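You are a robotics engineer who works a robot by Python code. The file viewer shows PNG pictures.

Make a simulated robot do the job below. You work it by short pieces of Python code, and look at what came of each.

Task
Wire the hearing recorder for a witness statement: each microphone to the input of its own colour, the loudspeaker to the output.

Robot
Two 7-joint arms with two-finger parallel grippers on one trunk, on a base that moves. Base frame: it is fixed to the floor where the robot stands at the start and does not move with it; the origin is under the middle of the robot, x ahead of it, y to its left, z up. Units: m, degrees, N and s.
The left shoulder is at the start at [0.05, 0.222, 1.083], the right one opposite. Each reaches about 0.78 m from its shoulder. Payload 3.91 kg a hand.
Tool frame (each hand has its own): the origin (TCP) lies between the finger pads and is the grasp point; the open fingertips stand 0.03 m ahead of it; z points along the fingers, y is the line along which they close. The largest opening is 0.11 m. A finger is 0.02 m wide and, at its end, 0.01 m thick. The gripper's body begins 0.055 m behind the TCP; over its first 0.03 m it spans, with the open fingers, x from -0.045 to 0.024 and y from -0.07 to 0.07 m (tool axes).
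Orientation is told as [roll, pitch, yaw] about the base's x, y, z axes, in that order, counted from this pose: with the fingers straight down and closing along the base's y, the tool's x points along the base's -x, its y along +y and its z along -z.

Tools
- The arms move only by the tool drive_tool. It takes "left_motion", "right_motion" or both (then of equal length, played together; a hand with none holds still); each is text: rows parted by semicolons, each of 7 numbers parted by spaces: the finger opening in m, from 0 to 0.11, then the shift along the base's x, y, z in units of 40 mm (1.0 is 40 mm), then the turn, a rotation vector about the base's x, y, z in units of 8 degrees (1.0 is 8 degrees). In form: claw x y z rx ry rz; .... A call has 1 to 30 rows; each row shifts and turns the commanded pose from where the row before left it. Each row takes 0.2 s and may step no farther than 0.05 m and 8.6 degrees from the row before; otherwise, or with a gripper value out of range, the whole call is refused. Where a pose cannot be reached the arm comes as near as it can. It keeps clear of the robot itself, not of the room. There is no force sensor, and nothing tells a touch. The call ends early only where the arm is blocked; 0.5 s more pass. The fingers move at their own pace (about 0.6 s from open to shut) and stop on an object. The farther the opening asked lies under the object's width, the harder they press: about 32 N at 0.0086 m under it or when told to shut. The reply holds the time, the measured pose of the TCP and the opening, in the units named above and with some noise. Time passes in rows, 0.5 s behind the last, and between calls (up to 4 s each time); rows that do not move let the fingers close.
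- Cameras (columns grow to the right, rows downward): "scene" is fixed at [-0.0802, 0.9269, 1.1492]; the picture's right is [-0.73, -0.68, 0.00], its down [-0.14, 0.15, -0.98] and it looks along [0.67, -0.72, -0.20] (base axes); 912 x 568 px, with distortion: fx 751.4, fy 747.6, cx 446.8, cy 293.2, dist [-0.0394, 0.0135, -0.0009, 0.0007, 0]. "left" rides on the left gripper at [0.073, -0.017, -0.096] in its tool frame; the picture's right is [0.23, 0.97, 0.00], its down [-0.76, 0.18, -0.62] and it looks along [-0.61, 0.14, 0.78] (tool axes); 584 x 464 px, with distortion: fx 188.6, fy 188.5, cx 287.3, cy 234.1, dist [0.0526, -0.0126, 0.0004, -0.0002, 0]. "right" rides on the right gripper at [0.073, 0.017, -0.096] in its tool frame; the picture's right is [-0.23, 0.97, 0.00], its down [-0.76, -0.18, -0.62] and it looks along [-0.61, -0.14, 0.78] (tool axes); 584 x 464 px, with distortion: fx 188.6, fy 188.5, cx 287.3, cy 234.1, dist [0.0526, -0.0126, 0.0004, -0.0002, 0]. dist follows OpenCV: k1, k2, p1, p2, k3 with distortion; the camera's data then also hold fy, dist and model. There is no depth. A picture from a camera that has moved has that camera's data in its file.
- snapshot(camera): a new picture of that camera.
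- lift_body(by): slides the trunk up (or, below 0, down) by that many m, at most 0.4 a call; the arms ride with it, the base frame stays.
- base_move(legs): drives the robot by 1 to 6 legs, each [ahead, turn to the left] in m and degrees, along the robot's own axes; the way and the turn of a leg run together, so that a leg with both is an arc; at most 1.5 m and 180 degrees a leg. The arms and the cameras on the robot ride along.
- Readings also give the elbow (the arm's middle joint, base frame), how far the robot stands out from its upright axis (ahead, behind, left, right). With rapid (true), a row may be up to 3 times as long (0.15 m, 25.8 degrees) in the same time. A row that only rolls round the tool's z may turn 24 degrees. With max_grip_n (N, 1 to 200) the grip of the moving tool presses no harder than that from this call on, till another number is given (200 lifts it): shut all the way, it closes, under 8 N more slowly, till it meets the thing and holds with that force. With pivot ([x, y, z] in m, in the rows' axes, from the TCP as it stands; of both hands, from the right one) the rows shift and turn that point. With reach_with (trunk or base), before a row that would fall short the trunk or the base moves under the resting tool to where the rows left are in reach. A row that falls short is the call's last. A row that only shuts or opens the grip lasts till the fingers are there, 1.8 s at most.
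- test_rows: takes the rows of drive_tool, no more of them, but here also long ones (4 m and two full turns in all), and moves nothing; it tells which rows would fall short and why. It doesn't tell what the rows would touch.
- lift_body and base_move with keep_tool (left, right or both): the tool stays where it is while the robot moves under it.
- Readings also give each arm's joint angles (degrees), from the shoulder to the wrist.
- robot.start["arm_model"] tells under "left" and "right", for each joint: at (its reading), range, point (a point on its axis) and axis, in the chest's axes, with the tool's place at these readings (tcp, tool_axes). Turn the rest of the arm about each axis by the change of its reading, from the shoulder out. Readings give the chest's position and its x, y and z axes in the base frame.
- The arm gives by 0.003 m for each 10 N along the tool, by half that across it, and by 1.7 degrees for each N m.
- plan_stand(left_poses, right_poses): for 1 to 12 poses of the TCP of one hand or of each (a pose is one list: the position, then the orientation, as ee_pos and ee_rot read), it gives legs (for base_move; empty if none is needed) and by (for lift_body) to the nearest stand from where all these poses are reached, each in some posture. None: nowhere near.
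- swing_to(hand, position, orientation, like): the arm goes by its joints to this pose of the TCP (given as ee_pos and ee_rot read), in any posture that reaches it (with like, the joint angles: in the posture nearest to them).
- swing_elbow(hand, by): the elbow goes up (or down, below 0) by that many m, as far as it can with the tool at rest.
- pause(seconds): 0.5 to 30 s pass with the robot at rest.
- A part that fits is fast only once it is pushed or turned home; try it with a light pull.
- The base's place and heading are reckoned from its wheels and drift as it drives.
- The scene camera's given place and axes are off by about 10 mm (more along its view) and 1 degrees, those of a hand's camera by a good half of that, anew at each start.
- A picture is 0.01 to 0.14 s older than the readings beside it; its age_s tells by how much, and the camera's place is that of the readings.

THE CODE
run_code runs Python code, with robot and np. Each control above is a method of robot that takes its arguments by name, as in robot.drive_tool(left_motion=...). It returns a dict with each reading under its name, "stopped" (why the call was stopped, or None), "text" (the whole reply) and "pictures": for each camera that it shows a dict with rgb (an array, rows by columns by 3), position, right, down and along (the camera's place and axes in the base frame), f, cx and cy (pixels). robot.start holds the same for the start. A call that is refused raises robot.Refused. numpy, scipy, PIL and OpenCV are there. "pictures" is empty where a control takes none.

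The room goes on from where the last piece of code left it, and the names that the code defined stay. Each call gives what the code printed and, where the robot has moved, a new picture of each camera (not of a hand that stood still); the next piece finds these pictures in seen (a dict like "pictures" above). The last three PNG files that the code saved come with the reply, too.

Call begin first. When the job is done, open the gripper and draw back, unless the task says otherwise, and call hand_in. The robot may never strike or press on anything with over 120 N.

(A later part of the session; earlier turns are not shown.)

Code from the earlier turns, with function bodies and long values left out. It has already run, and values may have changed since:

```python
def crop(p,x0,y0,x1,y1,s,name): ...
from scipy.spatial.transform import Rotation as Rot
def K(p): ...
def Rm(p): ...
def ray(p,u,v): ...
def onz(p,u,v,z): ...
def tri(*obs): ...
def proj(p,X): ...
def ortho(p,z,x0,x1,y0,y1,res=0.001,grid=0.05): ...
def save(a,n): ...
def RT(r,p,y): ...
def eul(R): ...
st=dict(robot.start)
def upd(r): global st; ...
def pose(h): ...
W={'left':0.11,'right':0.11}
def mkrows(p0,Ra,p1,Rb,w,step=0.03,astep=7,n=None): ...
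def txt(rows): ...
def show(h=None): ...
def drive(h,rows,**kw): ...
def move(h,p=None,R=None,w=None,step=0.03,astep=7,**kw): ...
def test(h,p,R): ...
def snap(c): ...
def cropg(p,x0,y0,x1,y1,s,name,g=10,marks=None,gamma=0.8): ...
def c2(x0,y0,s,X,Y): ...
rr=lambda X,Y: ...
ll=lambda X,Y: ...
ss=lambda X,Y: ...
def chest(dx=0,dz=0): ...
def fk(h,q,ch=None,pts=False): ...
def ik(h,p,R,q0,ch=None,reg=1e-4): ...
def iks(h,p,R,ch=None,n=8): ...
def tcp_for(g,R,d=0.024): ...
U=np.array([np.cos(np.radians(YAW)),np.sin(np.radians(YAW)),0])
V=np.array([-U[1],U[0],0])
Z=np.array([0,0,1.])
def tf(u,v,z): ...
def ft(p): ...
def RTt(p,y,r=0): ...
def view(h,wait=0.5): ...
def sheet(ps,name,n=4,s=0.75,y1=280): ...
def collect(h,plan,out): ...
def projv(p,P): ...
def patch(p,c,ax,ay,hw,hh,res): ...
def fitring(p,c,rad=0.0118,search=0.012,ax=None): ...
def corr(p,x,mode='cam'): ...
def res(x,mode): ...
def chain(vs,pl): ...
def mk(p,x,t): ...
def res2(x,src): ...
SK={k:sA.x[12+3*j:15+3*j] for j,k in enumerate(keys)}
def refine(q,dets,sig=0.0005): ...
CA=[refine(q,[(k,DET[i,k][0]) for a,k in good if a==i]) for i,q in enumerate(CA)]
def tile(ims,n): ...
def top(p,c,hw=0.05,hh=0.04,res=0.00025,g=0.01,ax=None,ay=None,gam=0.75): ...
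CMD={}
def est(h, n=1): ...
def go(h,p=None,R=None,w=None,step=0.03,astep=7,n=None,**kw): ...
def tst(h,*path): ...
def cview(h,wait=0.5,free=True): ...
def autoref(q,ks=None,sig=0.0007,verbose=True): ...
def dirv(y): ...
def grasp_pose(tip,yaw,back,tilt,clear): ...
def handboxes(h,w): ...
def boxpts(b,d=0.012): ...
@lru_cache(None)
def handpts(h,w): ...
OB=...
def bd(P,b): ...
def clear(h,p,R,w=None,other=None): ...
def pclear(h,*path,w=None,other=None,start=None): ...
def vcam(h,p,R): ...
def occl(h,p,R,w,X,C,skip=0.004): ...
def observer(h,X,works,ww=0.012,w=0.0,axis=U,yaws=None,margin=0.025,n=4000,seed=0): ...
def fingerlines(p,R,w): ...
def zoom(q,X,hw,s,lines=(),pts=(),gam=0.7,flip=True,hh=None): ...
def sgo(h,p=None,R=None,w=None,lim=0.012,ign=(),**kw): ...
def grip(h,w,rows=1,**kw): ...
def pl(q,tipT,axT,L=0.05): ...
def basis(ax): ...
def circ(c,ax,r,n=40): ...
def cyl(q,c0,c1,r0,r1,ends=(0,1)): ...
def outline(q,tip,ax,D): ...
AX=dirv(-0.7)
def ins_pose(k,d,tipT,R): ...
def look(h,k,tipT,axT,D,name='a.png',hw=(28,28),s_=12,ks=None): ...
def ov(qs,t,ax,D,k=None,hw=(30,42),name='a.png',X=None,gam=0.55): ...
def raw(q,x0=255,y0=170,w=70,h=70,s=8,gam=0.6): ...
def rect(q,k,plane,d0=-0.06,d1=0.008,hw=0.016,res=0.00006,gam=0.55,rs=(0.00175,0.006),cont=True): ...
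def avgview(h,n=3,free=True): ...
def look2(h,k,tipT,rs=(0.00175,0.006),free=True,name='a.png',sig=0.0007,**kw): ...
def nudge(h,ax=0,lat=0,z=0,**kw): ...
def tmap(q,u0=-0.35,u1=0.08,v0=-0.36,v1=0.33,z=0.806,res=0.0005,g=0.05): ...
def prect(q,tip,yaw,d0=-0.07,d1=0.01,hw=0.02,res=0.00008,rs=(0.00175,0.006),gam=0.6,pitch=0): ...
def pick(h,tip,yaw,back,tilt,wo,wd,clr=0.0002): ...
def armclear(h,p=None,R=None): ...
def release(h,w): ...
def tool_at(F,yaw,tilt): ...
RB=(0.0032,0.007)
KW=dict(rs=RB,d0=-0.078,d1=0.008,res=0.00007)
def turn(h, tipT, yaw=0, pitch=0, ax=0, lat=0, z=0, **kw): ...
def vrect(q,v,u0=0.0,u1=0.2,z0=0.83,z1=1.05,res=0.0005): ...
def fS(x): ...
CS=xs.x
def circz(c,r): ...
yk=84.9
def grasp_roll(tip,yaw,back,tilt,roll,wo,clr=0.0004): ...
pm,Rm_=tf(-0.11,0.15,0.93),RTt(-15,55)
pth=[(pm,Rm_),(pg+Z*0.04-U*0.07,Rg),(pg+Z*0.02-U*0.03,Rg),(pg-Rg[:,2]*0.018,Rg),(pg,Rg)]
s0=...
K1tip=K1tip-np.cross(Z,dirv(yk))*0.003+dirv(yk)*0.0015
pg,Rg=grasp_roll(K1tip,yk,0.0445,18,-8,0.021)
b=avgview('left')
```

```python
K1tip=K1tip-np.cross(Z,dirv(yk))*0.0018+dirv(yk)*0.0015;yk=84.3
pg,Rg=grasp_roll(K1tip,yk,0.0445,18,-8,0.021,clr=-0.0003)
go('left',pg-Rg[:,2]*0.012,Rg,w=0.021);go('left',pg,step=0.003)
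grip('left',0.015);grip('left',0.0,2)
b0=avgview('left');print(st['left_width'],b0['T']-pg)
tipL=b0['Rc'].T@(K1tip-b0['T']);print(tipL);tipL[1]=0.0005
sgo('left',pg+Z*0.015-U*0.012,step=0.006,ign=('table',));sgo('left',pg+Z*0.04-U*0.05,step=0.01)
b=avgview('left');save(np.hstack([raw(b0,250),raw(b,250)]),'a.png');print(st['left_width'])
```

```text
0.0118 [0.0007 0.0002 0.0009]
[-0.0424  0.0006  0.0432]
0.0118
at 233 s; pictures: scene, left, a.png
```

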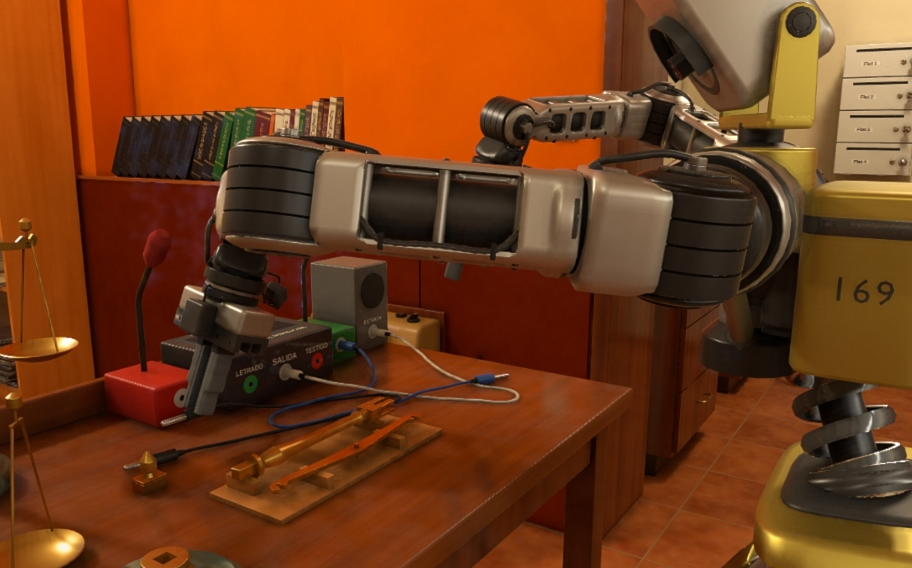

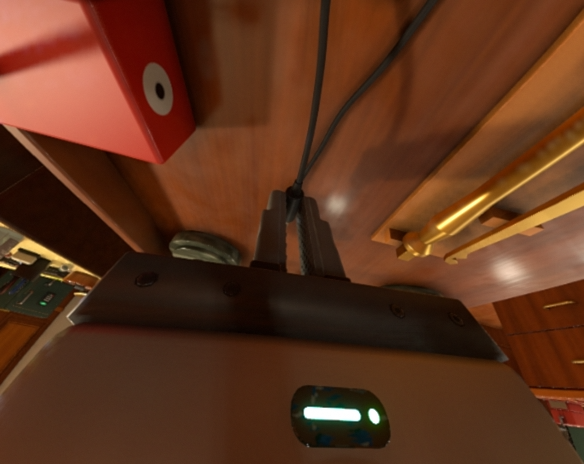

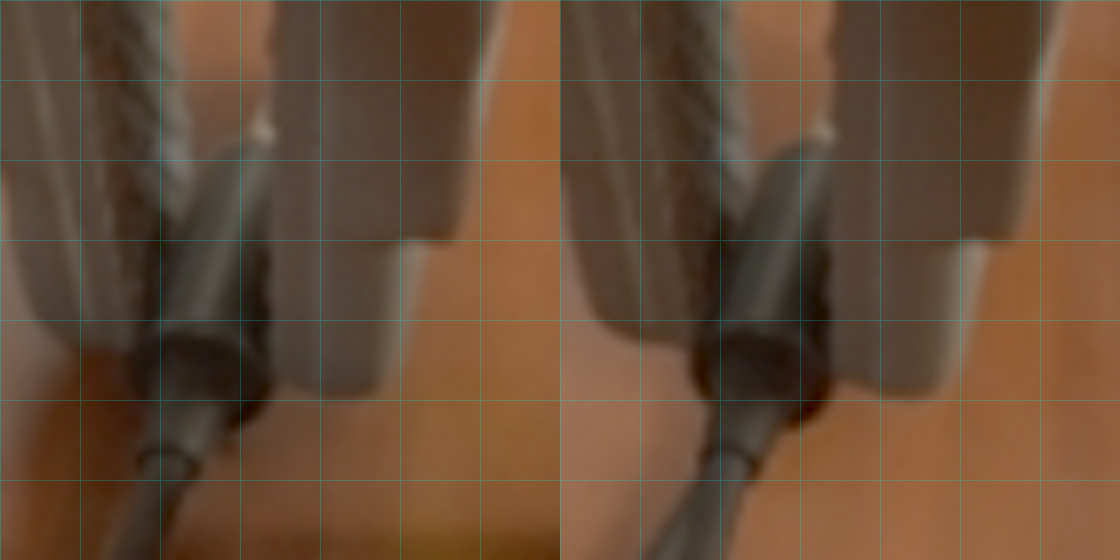

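```python
Ri=RTt(-18,-0.7)
works=[(ins_pose('rmic',d,tipL,Ri),Ri) for d in(-0.004,-0.03,0.03)]
sgo('left',*tool_at(tf(-0.05,0.16,0.85),40,18),step=0.012,astep=5)
sgo('left',works[1][0]+Z*0.008,Ri,step=0.012,astep=5)
sgo('left',ins_pose('rmic',-0.005,tipL,Ri),Ri,step=0.008)
W['right']=0.0
for sd in range(4): observer('right',SK['rmic']-AX*0.006,works,seed=sd,margin=0.025,yaws=(-10,50))
W['right']=0.11
def sview(n=4):
    q=view('scene',0);ims=[q['rgb'].astype(np.float32)]+[robot.snapshot(camera='scene')['pictures']['scene']['rgb'].astype(np.float32) for i in range(n-1)]
    q['rgb']=np.clip(np.mean(ims,0)+0.5,0,255).astype(np.uint8);return corr(q,CS)
RK=(0.0032,0.0065);KW['rs']=RK
b=autoref(avgview('left'));sc=sview()
save(np.vstack([rect(b,'rmic','top',**KW),rect(sc,'rmic','side',**KW)]),'a.png')
```

```text
obs right [ 0.0073 -0.0208  0.9348] [  0.     -59.8845  17.5347] px/mm 1.14 [444.2338  68.1044] [50.5057 20.2393] 0.25688852522228695
obs right [ 0.0745 -0.0029  0.9492] [ -0.     -38.2673  18.083 ] px/mm 1.08 [473.7801  40.6146] [63.8019 38.3285] 0.23899027493239866
obs right [ 0.0133 -0.021   0.9216] [  0.     -58.2784   8.4182] px/mm 1.31 [492.3316  58.0451] [48.2538 19.4179] 0.2376370344762671
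obs right [ 0.0259 -0.0247  0.941 ] [ -0.     -52.1625   9.2125] px/mm 1.25 [496.2253  36.1377] [51.5484 26.7826] 0.24694892657462755
ref left [-0.1  0.1 -0.2] [('LET', [0.0, -0.0])]
at 239 s; pictures: scene, left, a.png
```

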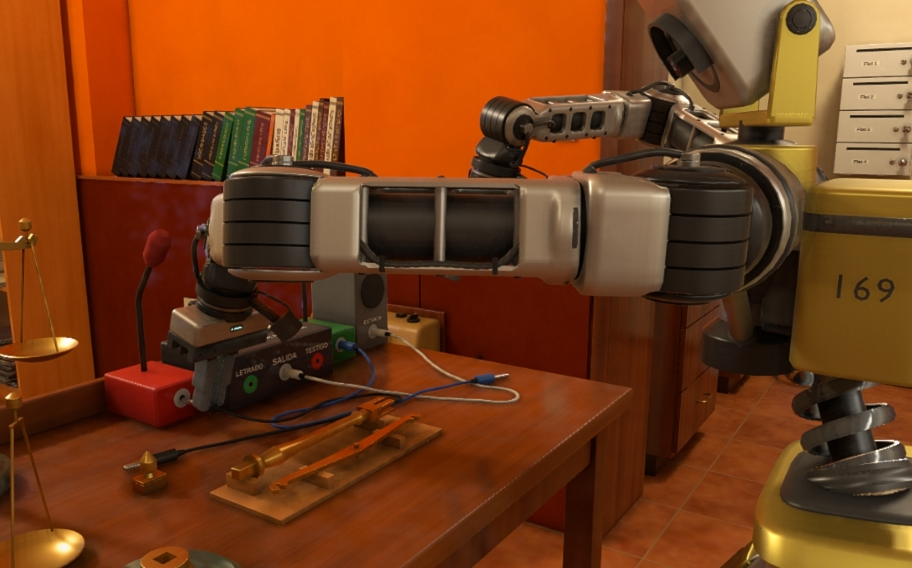

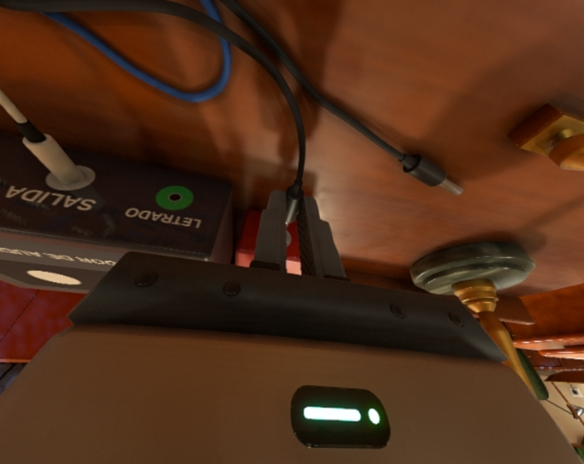

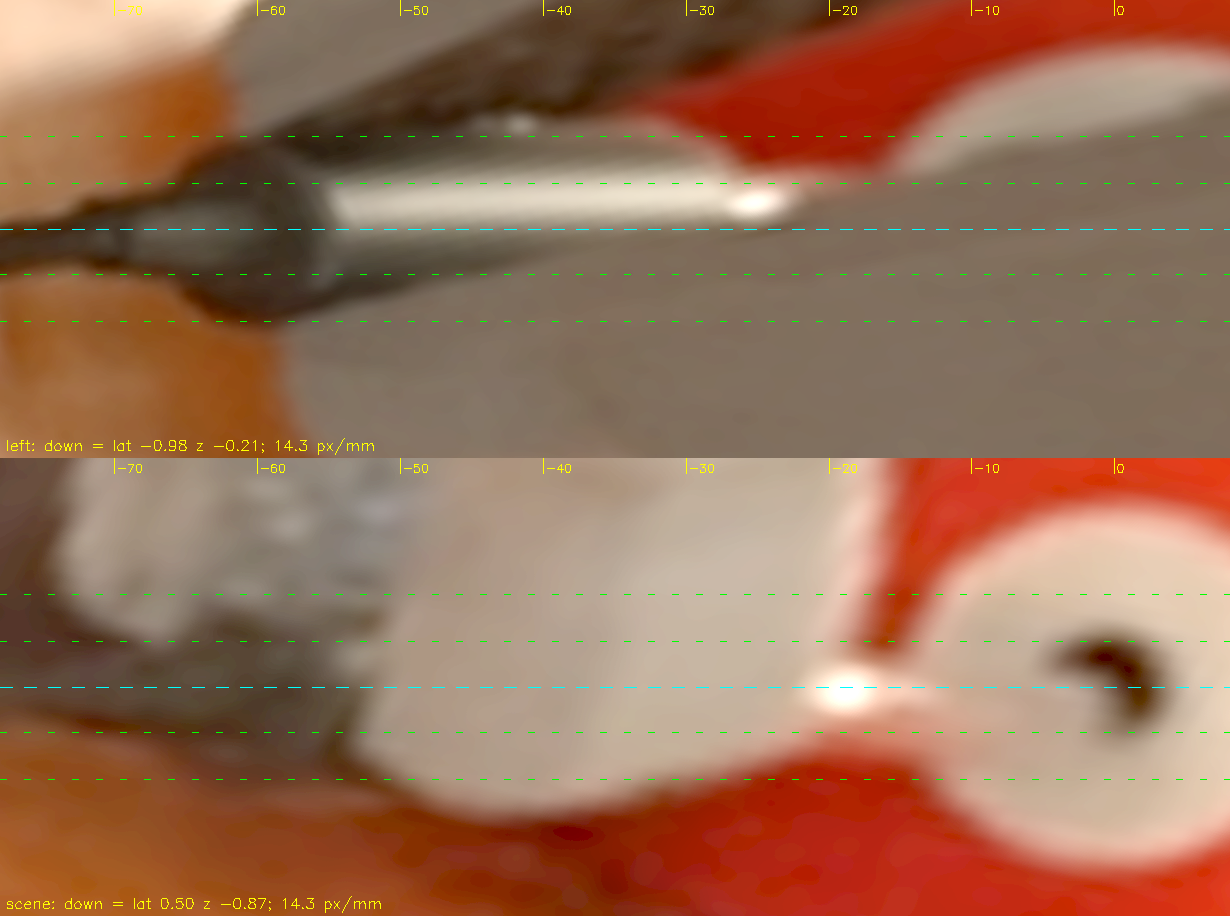

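```python
po,Ro=tf(0.012,-0.022,0.93),RTt(-54,17)
print(projv(vcam('right',po,Ro),SK['rmic']),[{k:round(float(v),3) for k,v in clear('right',po,Ro,0.0,wk).items() if v<0.05} for wk in works])
pth=[(tf(-0.05,-0.06,0.96),RTt(-48,17)),(po,Ro)]
if tst('right',*pth):
    sgo('right',*pth[0],w=0.0,lim=0.02);sgo('right',*pth[1],step=0.015,lim=0.02)
    b,a=look2('left','rmic',tipL,**KW)
```

```text
[439.5974  91.9122] [{'rec': 0.033, 'hand': 0.041}, {'rec': 0.033, 'hand': 0.039}, {'rec': 0.033, 'hand': 0.044}]
right 7 every row is in reach
ref left [ 0.  -0.2  0.1] [('LET', [-0.0, 0.0])]
ref right [0.1 0.2 0.5] [('LET', [0.0, 0.0]), ('TEST', [-0.0, -0.0])]
tip-socket (ax,lat,z) mm [-5.1 -0.4  0.9] cmd [-5.  0.  0.] w 0.0118 rot err [0.35 0.31 0.19]
at 243 s; pictures: scene, right, a.png
```

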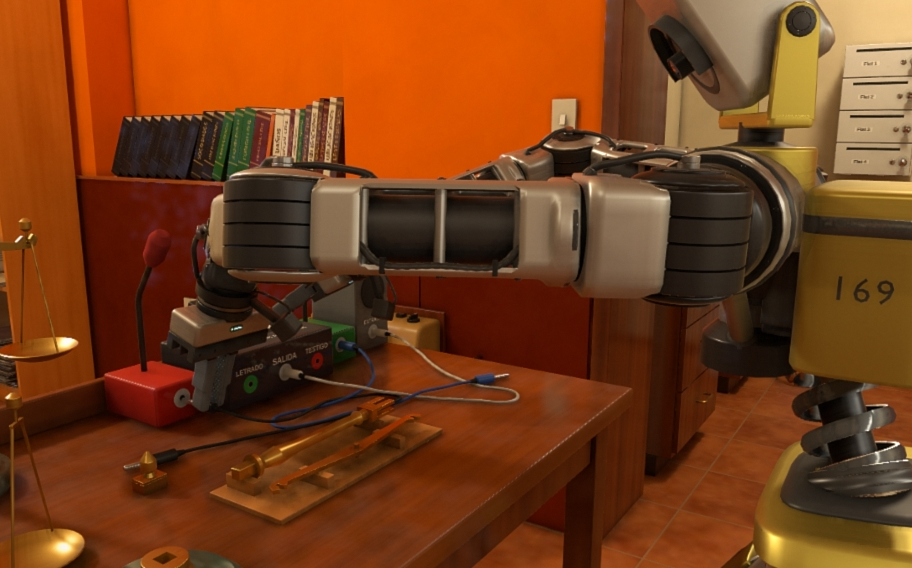

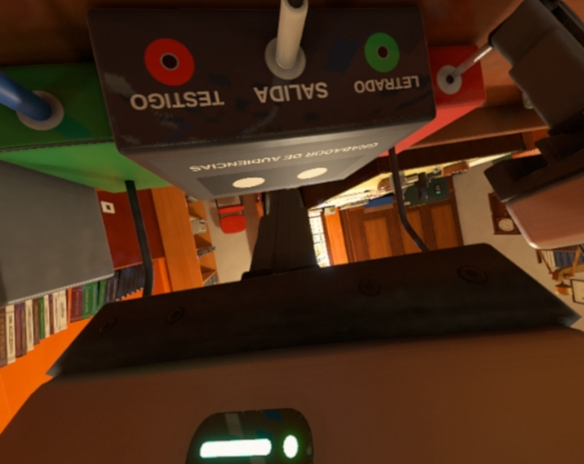

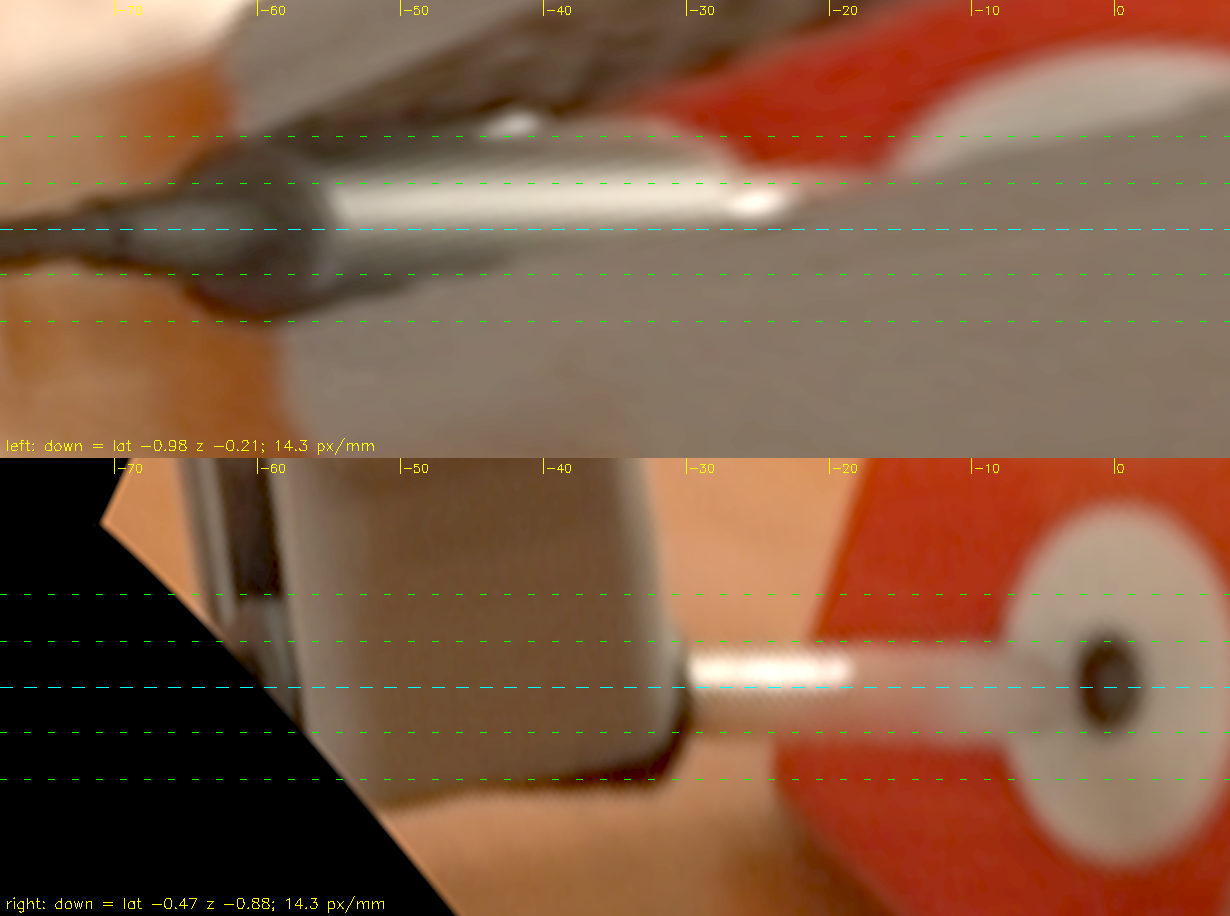

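```python
turn('left',tipL,yaw=-1.6,pitch=1.2,ax=2,lat=-1.15,z=1.65,n=2)
b,a=look2('left','rmic',tipL,**KW)
```

```text
ref left [0.2 0.1 0.2] [('LET', [0.0, 0.0])]
ref right [ 0.3 -0.   0.5] [('LET', [0.0, 0.0]), ('TEST', [-0.0, -0.0])]
tip-socket (ax,lat,z) mm [-2.6 -1.7  2.6] cmd [-3.  -1.1  1.7] w 0.0118 rot err [-0.08  0.29  0.02]
at 245 s; pictures: scene, a.png
```

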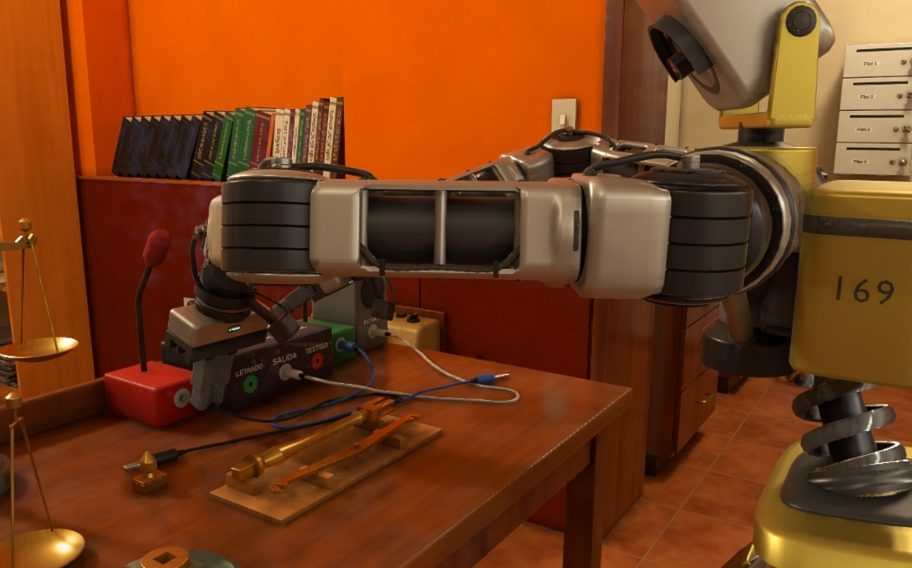

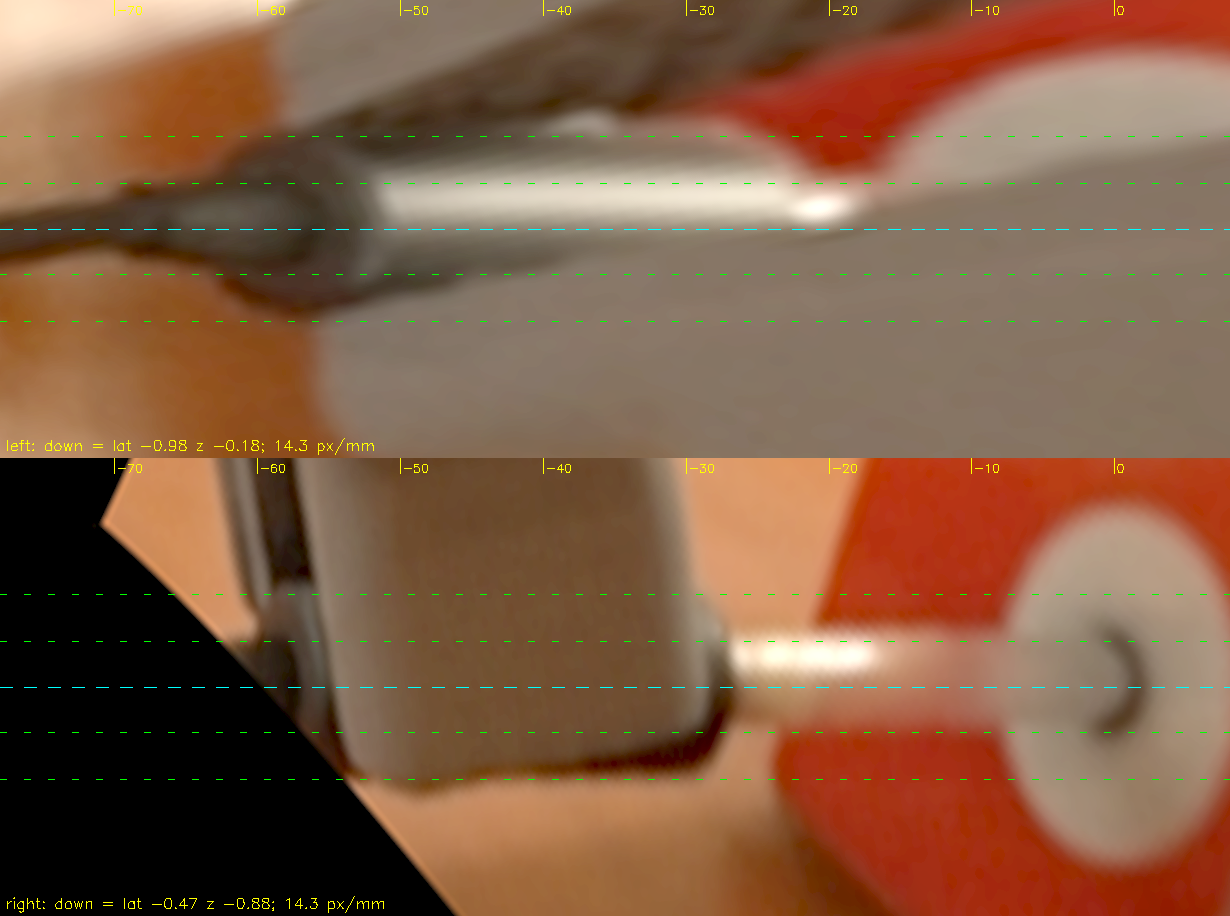

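```python
nudge('left',0,-0.1,-0.4)
nudge('left',12,0,0,n=7)
b,a=look2('left','rmic',tipL,**KW)
```

```text
ref left [ 0.3 -0.2  0.4] [('LET', [-0.0, 0.0])]
ref right [ 0.3 -0.   0.5] [('LET', [0.0, 0.0]), ('TEST', [-0.0, -0.0])]
tip-socket (ax,lat,z) mm [ 8.6 -1.7  2.4] cmd [ 9.  -1.2  1.3] w 0.0118 rot err [0.05 0.42 0.02]
at 248 s; pictures: scene, left, a.png
```

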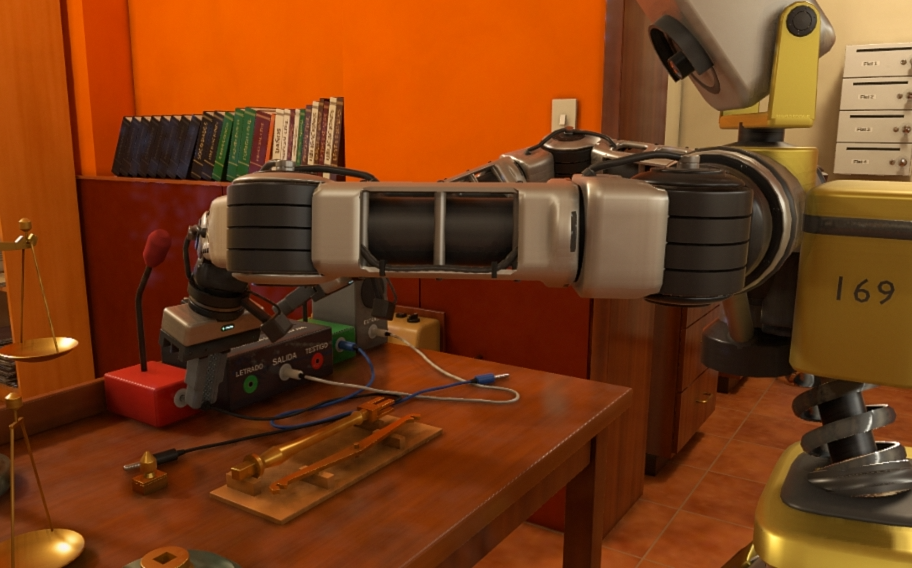

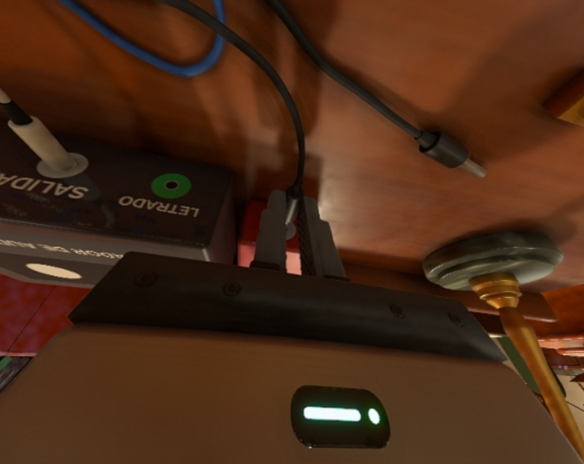

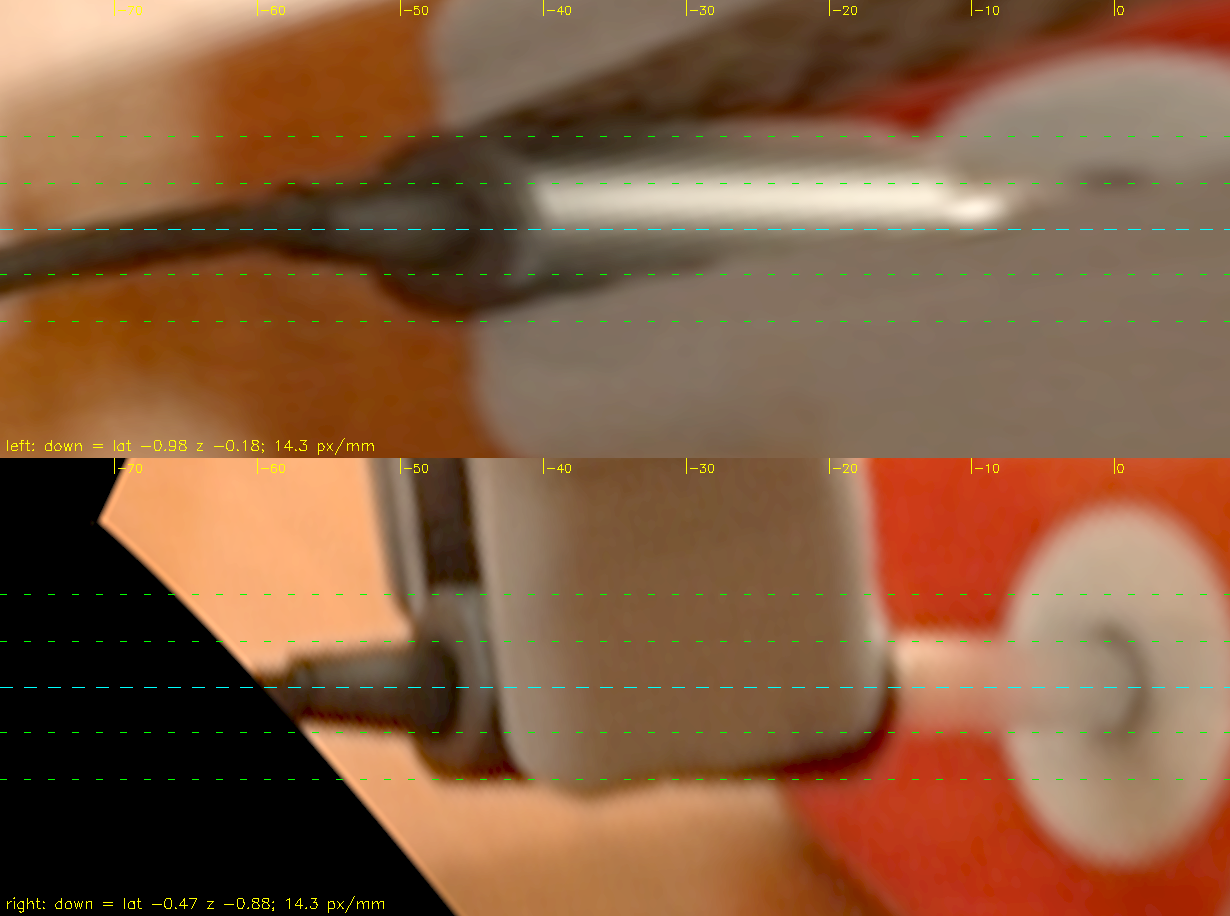

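```python
nudge('left',23.5,0,-0.4,n=13)
b,a1=look2('left','rmic',tipL,**KW)
nudge('left',3,0,0,n=3)
b,a2=look2('left','rmic',tipL,**KW)
save(np.vstack([rect(x,'rmic','side',**KW) for x in(a1,a2)]),'a.png')
```

```text
pose error left [-0.0035 -0.0015  0.0031] 1.0710925945832268
ref left [-0.7 -0.6 -0.4] [('LET', [-0.0, -0.0])]
ref right [ 0.  -0.5  0.5] [('LET', [0.0, -0.0]), ('TEST', [-0.0, 0.0])]
tip-socket (ax,lat,z) mm [28.5 -2.3  1.8] cmd [32.5 -1.2  0.9] w 0.0118 rot err [0.14 1.03 0.04]
pose error left [-0.0059 -0.002   0.0032] 1.446268626215819
ref left [-0.8 -0.4 -0.6] [('LET', [-0.0, -0.0])]
ref right [ 0.  -0.3  0.4] [('LET', [0.0, 0.0]), ('TEST', [-0.0, 0.0])]
tip-socket (ax,lat,z) mm [28.7 -2.4  1.3] cmd [35.5 -1.2  0.9] w 0.0118 rot err [0.17 1.48 0.02]
at 254 s; pictures: scene, left, a.png
```

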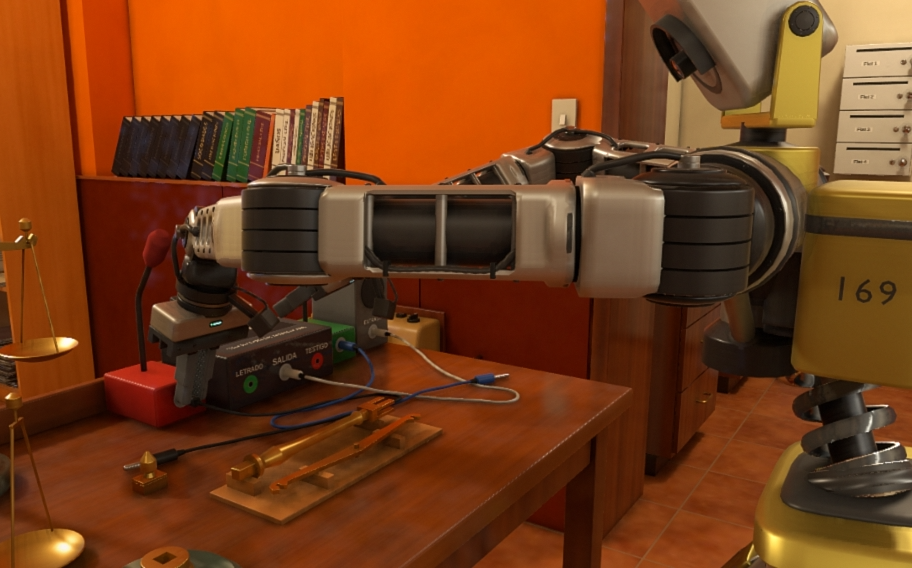

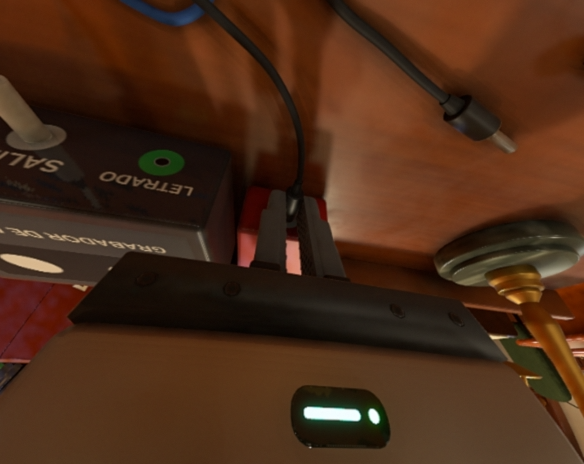

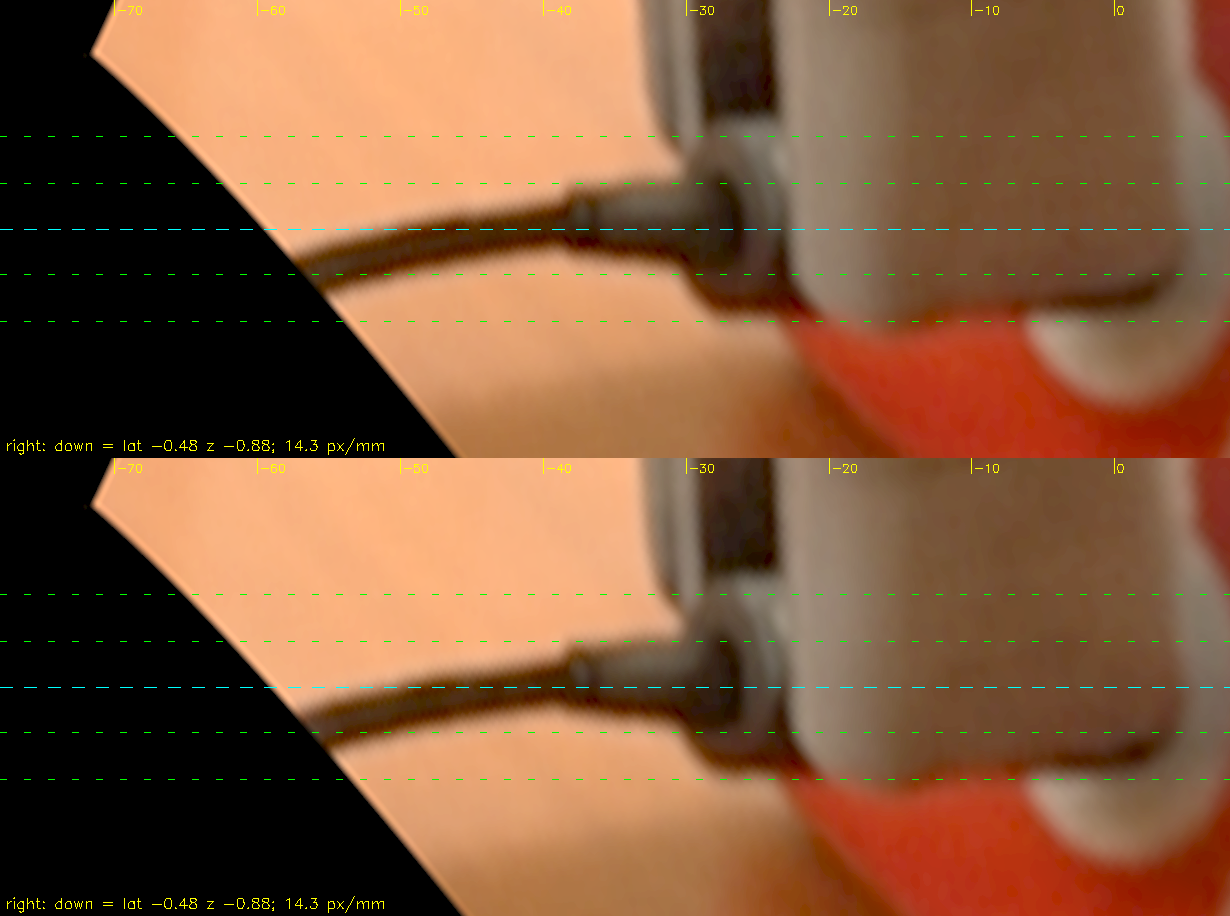

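```python
nudge('left',-8.3,0,0,n=4)
b,a1=look2('left','rmic',tipL,**KW)
nudge('left',1.1,0,0)
grip('left',0.028,2);sgo('left',CMD['left'][0]+Z*0.03-AX*0.022,step=0.01,lim=0.004)
a2=autoref(avgview('right'))
save(np.vstack([rect(x,'rmic','side',**KW) for x in(a1,a2)]),'a.png')
sgo('right',CMD['right'][0]+Z*0.04-U*0.06-V*0.04);sgo('right',tf(-0.16,-0.24,0.99),RTt(-20,10))
sgo('left',CMD['left'][0]+Z*0.02-U*0.05);sgo('left',tf(-0.09,0.17,0.93),RTt(-18,10),w=0.11)
b=autoref(avgview('left'));save(tmap(b),'b.png')
```

```text
no rings
ref right [ 0.2 -0.4  0.4] [('LET', [0.0, 0.2]), ('TEST', [-0.0, -0.2])]
tip-socket (ax,lat,z) mm [27.8 -1.9  2.4] cmd [27.2 -1.2  0.9] w 0.0118 rot err [-0.02  0.32 -0.11]
ref right [ 0.1 -0.4  0.2] [('LET', [0.0, 0.2]), ('TEST', [-0.0, -0.2])]
ref left [ 0.2 -0.4  0.4] [('LET', [-0.0, 0.0])]
at 264 s; pictures: scene, right, left, a.png, b.png
```

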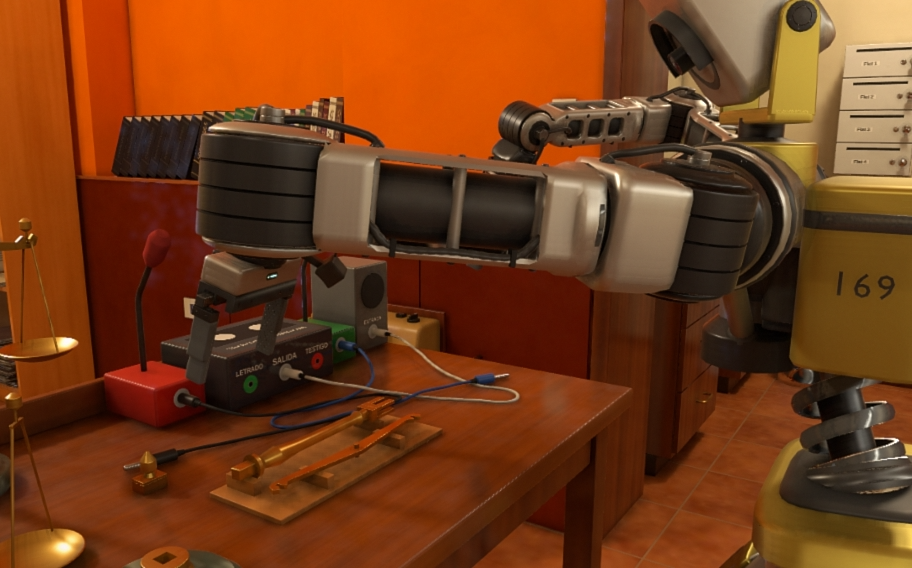

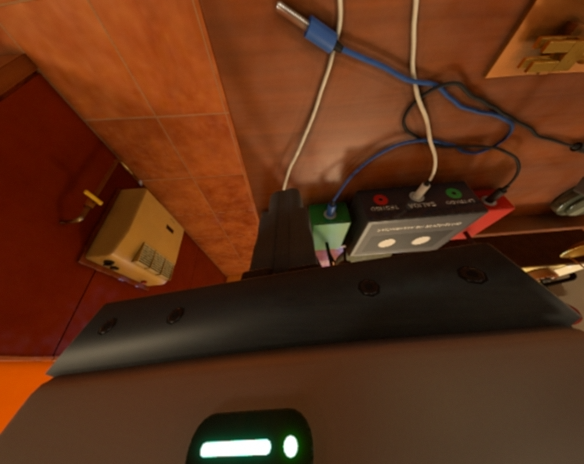

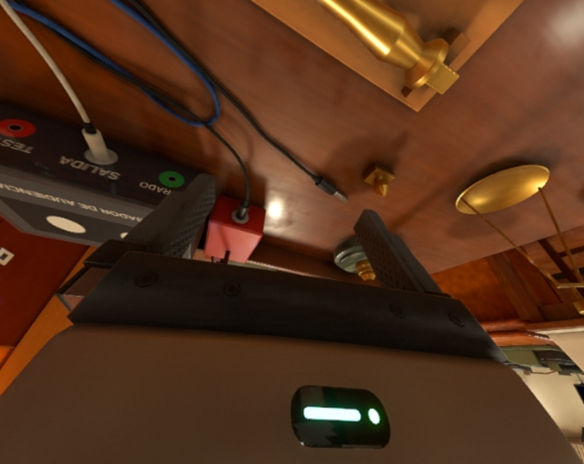

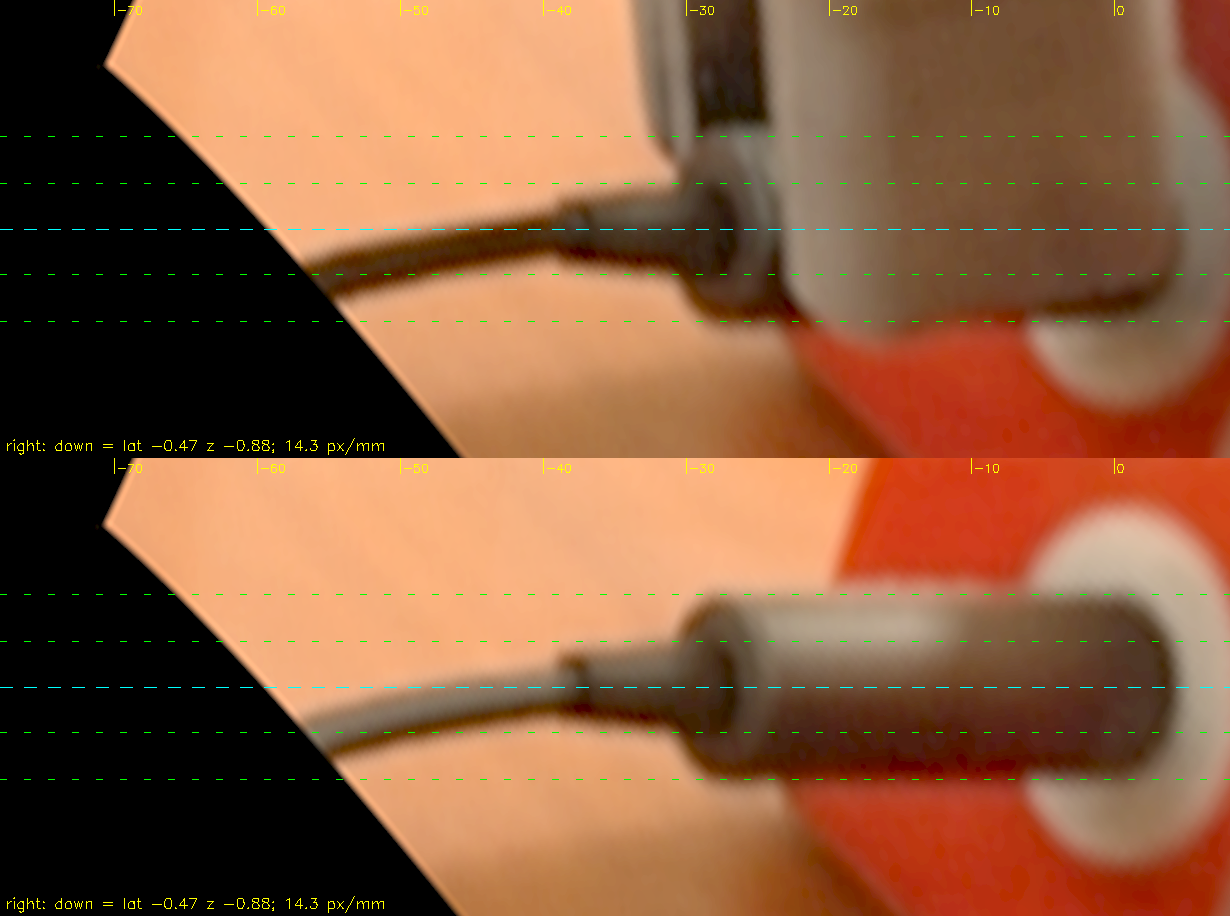

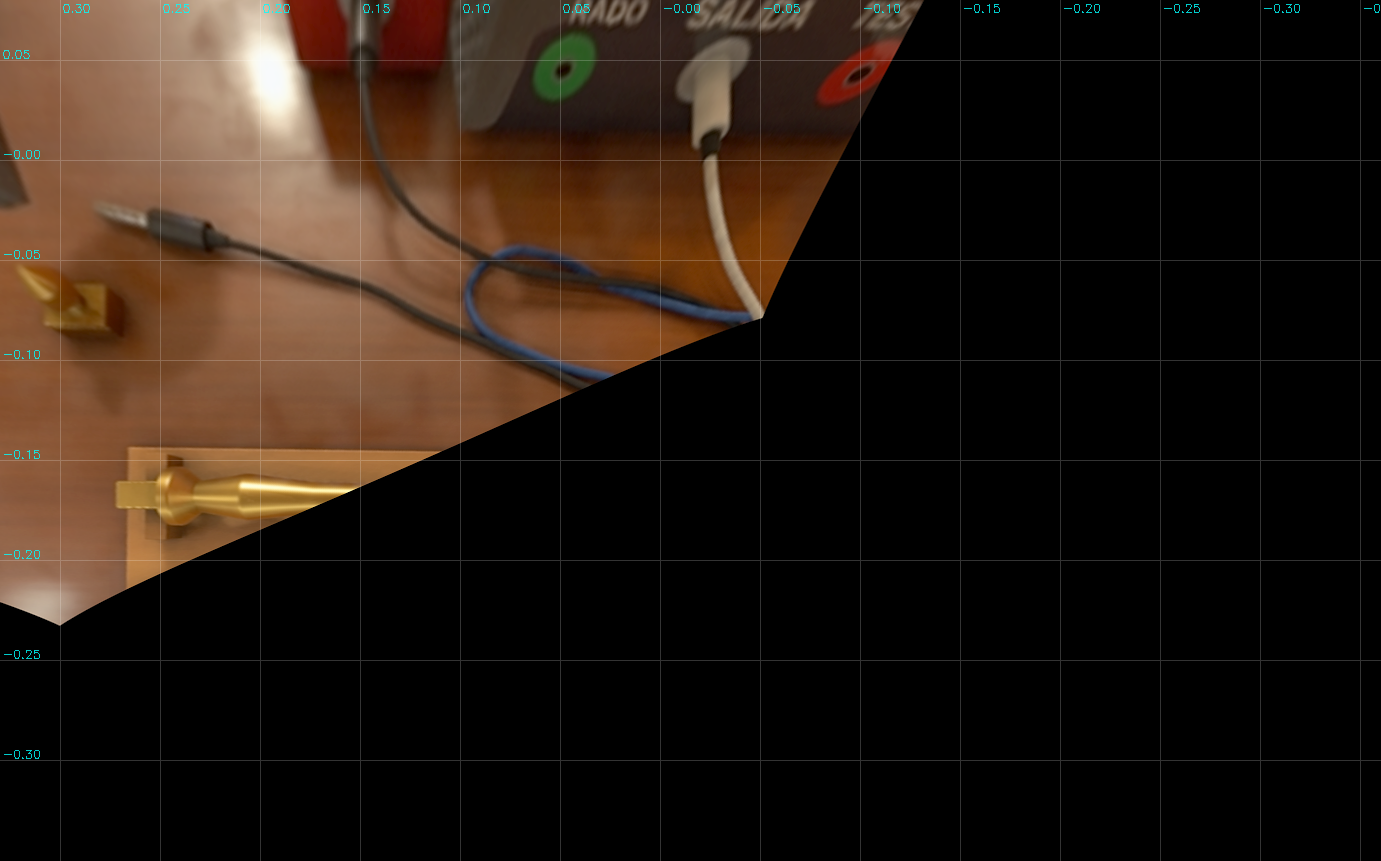

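```python
K2tip=tf(-0.0255,0.2795,0.8091);yk=73.7
pg,Rg=grasp_pose(K2tip,yk,0.0445,20,-0.0003)
pth=[(pg+Z*0.06-U*0.02-V*0.02,Rg),(pg+Z*0.018,Rg),(pg,Rg)]
sgo('left',w=0.026)
s0=CMD['left']
for x in pth: pclear('left',x,w=0.026,start=s0);s0=x
armclear('left',pg,Rg)
if tst('left',*pth):
    sgo('left',*pth[0],lim=0.02,astep=6);sgo('left',*pth[1],step=0.012,ign=('table',))
    b=autoref(avgview('left'));print(b['T']-CMD['left'][0])
    save(prect(b,K2tip,yk,d0=-0.08,rs=RK),'a.png')
```

```text
left clear {'finial': 0.034, 'pan': 0.0458, 'rhead': 0.0487, 'board': 0.056}
left clear {'finial': 0.0095, 'table': 0.0177, 'pan': 0.0203, 'rhead': 0.0421}
left clear {'table': -0.0003, 'finial': 0.0095, 'pan': 0.0203, 'board': 0.034}
left arm [ 85  34 -96  68  70 -87 110] {'rhead': 0.049, 'pan2': 0.058, 'pan': 0.067}
left 11 every row is in reach
Traceback (most recent call last):
  File "code78", line 9, in <module>
    sgo('left',*pth[0],lim=0.02,astep=6);sgo('left',*pth[1],step=0.012,ign=('table',))
                                         ~~~^^^^^^^^^^^^^^^^^^^^^^^^^^^^^^^^^^^^^^^^^^
  File "code29", line 7, in sgo
    if bad: raise RuntimeError('too close %s %s'%(h,bad))
            ^^^^^^^^^^^^^^^^^^^^^^^^^^^^^^^^^^^^^^^^^^^^^
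RuntimeError: too close left {'finial': 0.0095}
at 268 s; pictures: scene, left
```

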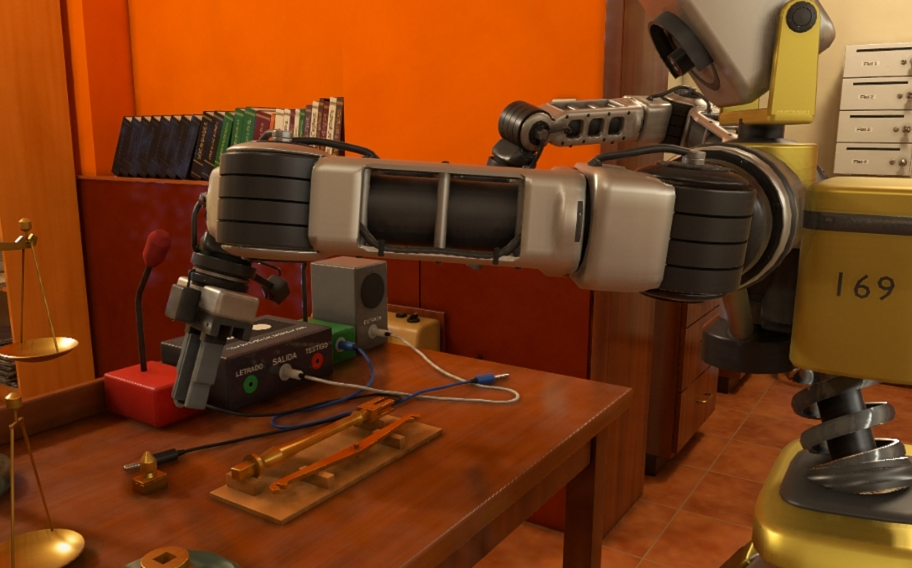

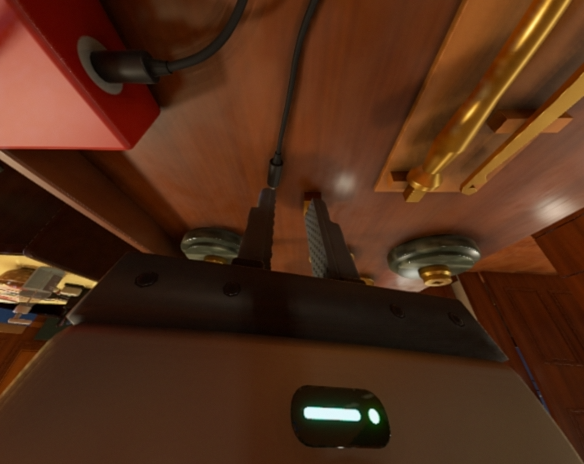

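```python
OB['finial']=((-0.092,0.265,0.8),(-0.06,0.303,0.852))
sgo('left',*pth[1],w=0.023,step=0.012,ign=('table',))
b=autoref(avgview('left'));print(b['T']-CMD['left'][0])
save(prect(b,K2tip,yk,d0=-0.08,rs=RK),'a.png')
```

```text
no rings
[ 0.0014 -0.0002  0.0012]
at 270 s; pictures: scene, left, a.png
```

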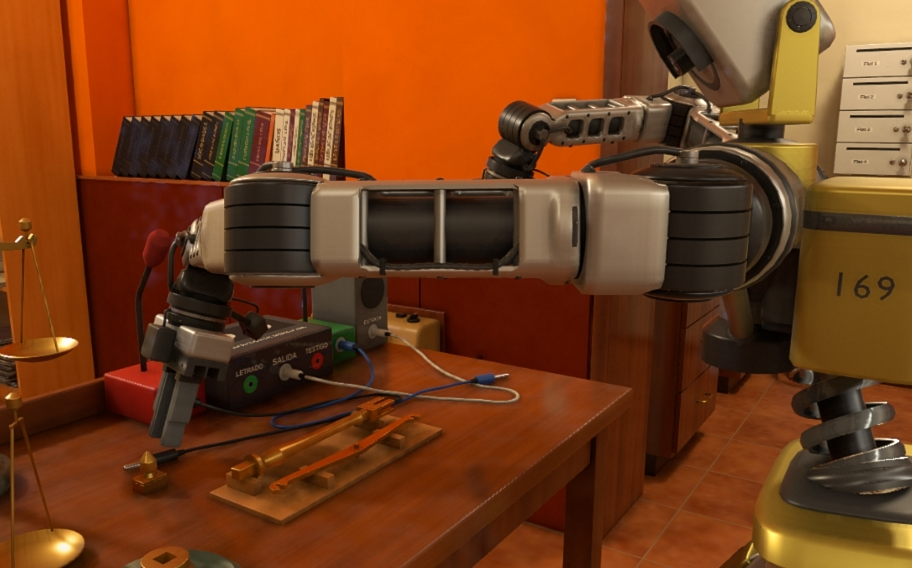

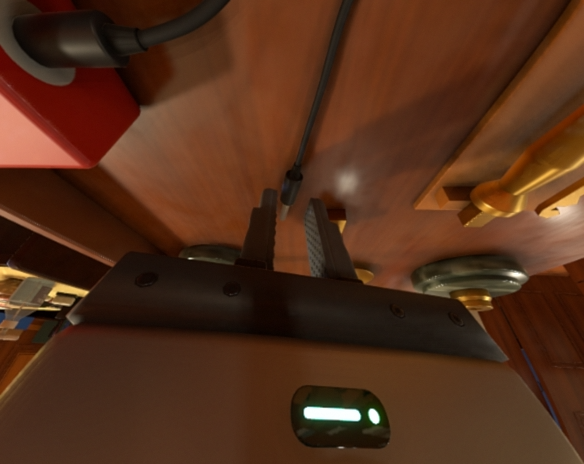

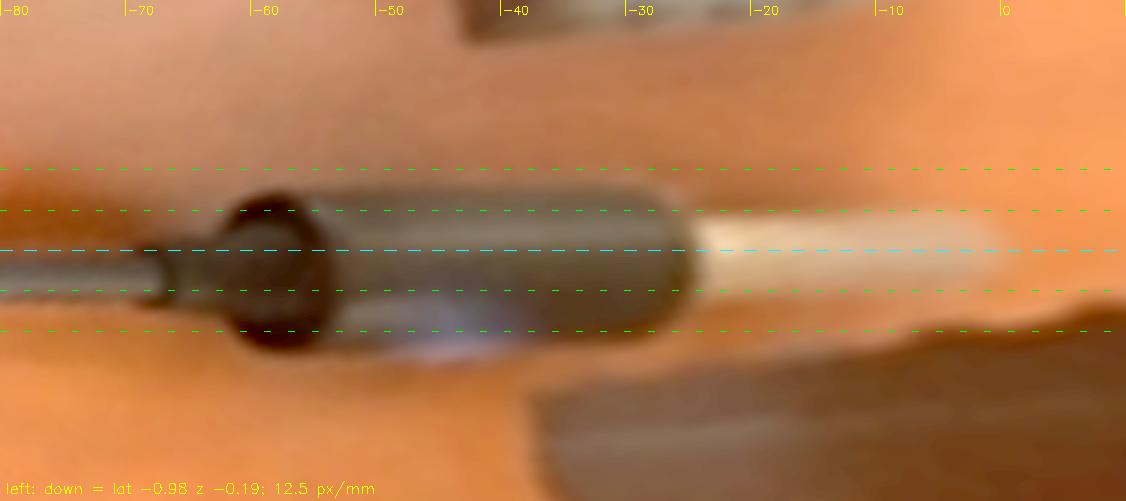

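```python
yk=75.5
K2c=K2tip+np.cross(Z,dirv(yk))*0.0006
pg,Rg=grasp_pose(K2c,yk,0.0445,20,-0.0003)
go('left',pg+Z*0.012,Rg,w=0.022);go('left',pg,step=0.003)
grip('left',0.015);grip('left',0.0,2)
b0=avgview('left');print(st['left_width'],b0['T']-pg)
tipL=b0['Rc'].T@(K2tip-b0['T']);print(tipL);tipL[1]=0.0015
go('left',pg+Z*0.02-V*0.005,step=0.006);sgo('left',pg+Z*0.06-V*0.035-U*0.015,step=0.01)
b=avgview('left');save(np.hstack([raw(b0,250),raw(b,250)]),'a.png');print(st['left_width'])
Ri=RTt(-20,-0.7)
works=[(ins_pose('TEST',d,tipL,Ri),Ri) for d in(-0.004,-0.03,0.03)]
for sd in range(4): observer('right',SK['TEST']-AX*0.006,works,seed=sd,margin=0.025,yaws=(-10,50))
```

```text
0.0118 [0.0015 0.0005 0.0013]
[-0.042   0.0007  0.043 ]
0.0118
obs right [-0.0007 -0.248   0.8797] [ -0.     -23.7291   6.1644] px/mm 1.23 [531.4421 146.1536] [56.8634 27.0779] 0.23322945960361888
obs right [-0.0294 -0.2505  0.8886] [ -0.     -54.7682   3.4187] px/mm 1.24 [529.3695 103.4472] [47.5828 12.7222] 0.23920144697257872
obs right [-0.0213 -0.2349  0.9223] [  0.     -58.2784   8.4182] px/mm 1.31 [492.3316  58.0451] [48.2538 19.4179] 0.2376370344762671
obs right [-0.0088 -0.2386  0.9417] [ -0.     -52.1625   9.2125] px/mm 1.25 [496.2253  36.1377] [51.5484 26.7826] 0.24694892657462755
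at 277 s; pictures: scene, left, a.png
```

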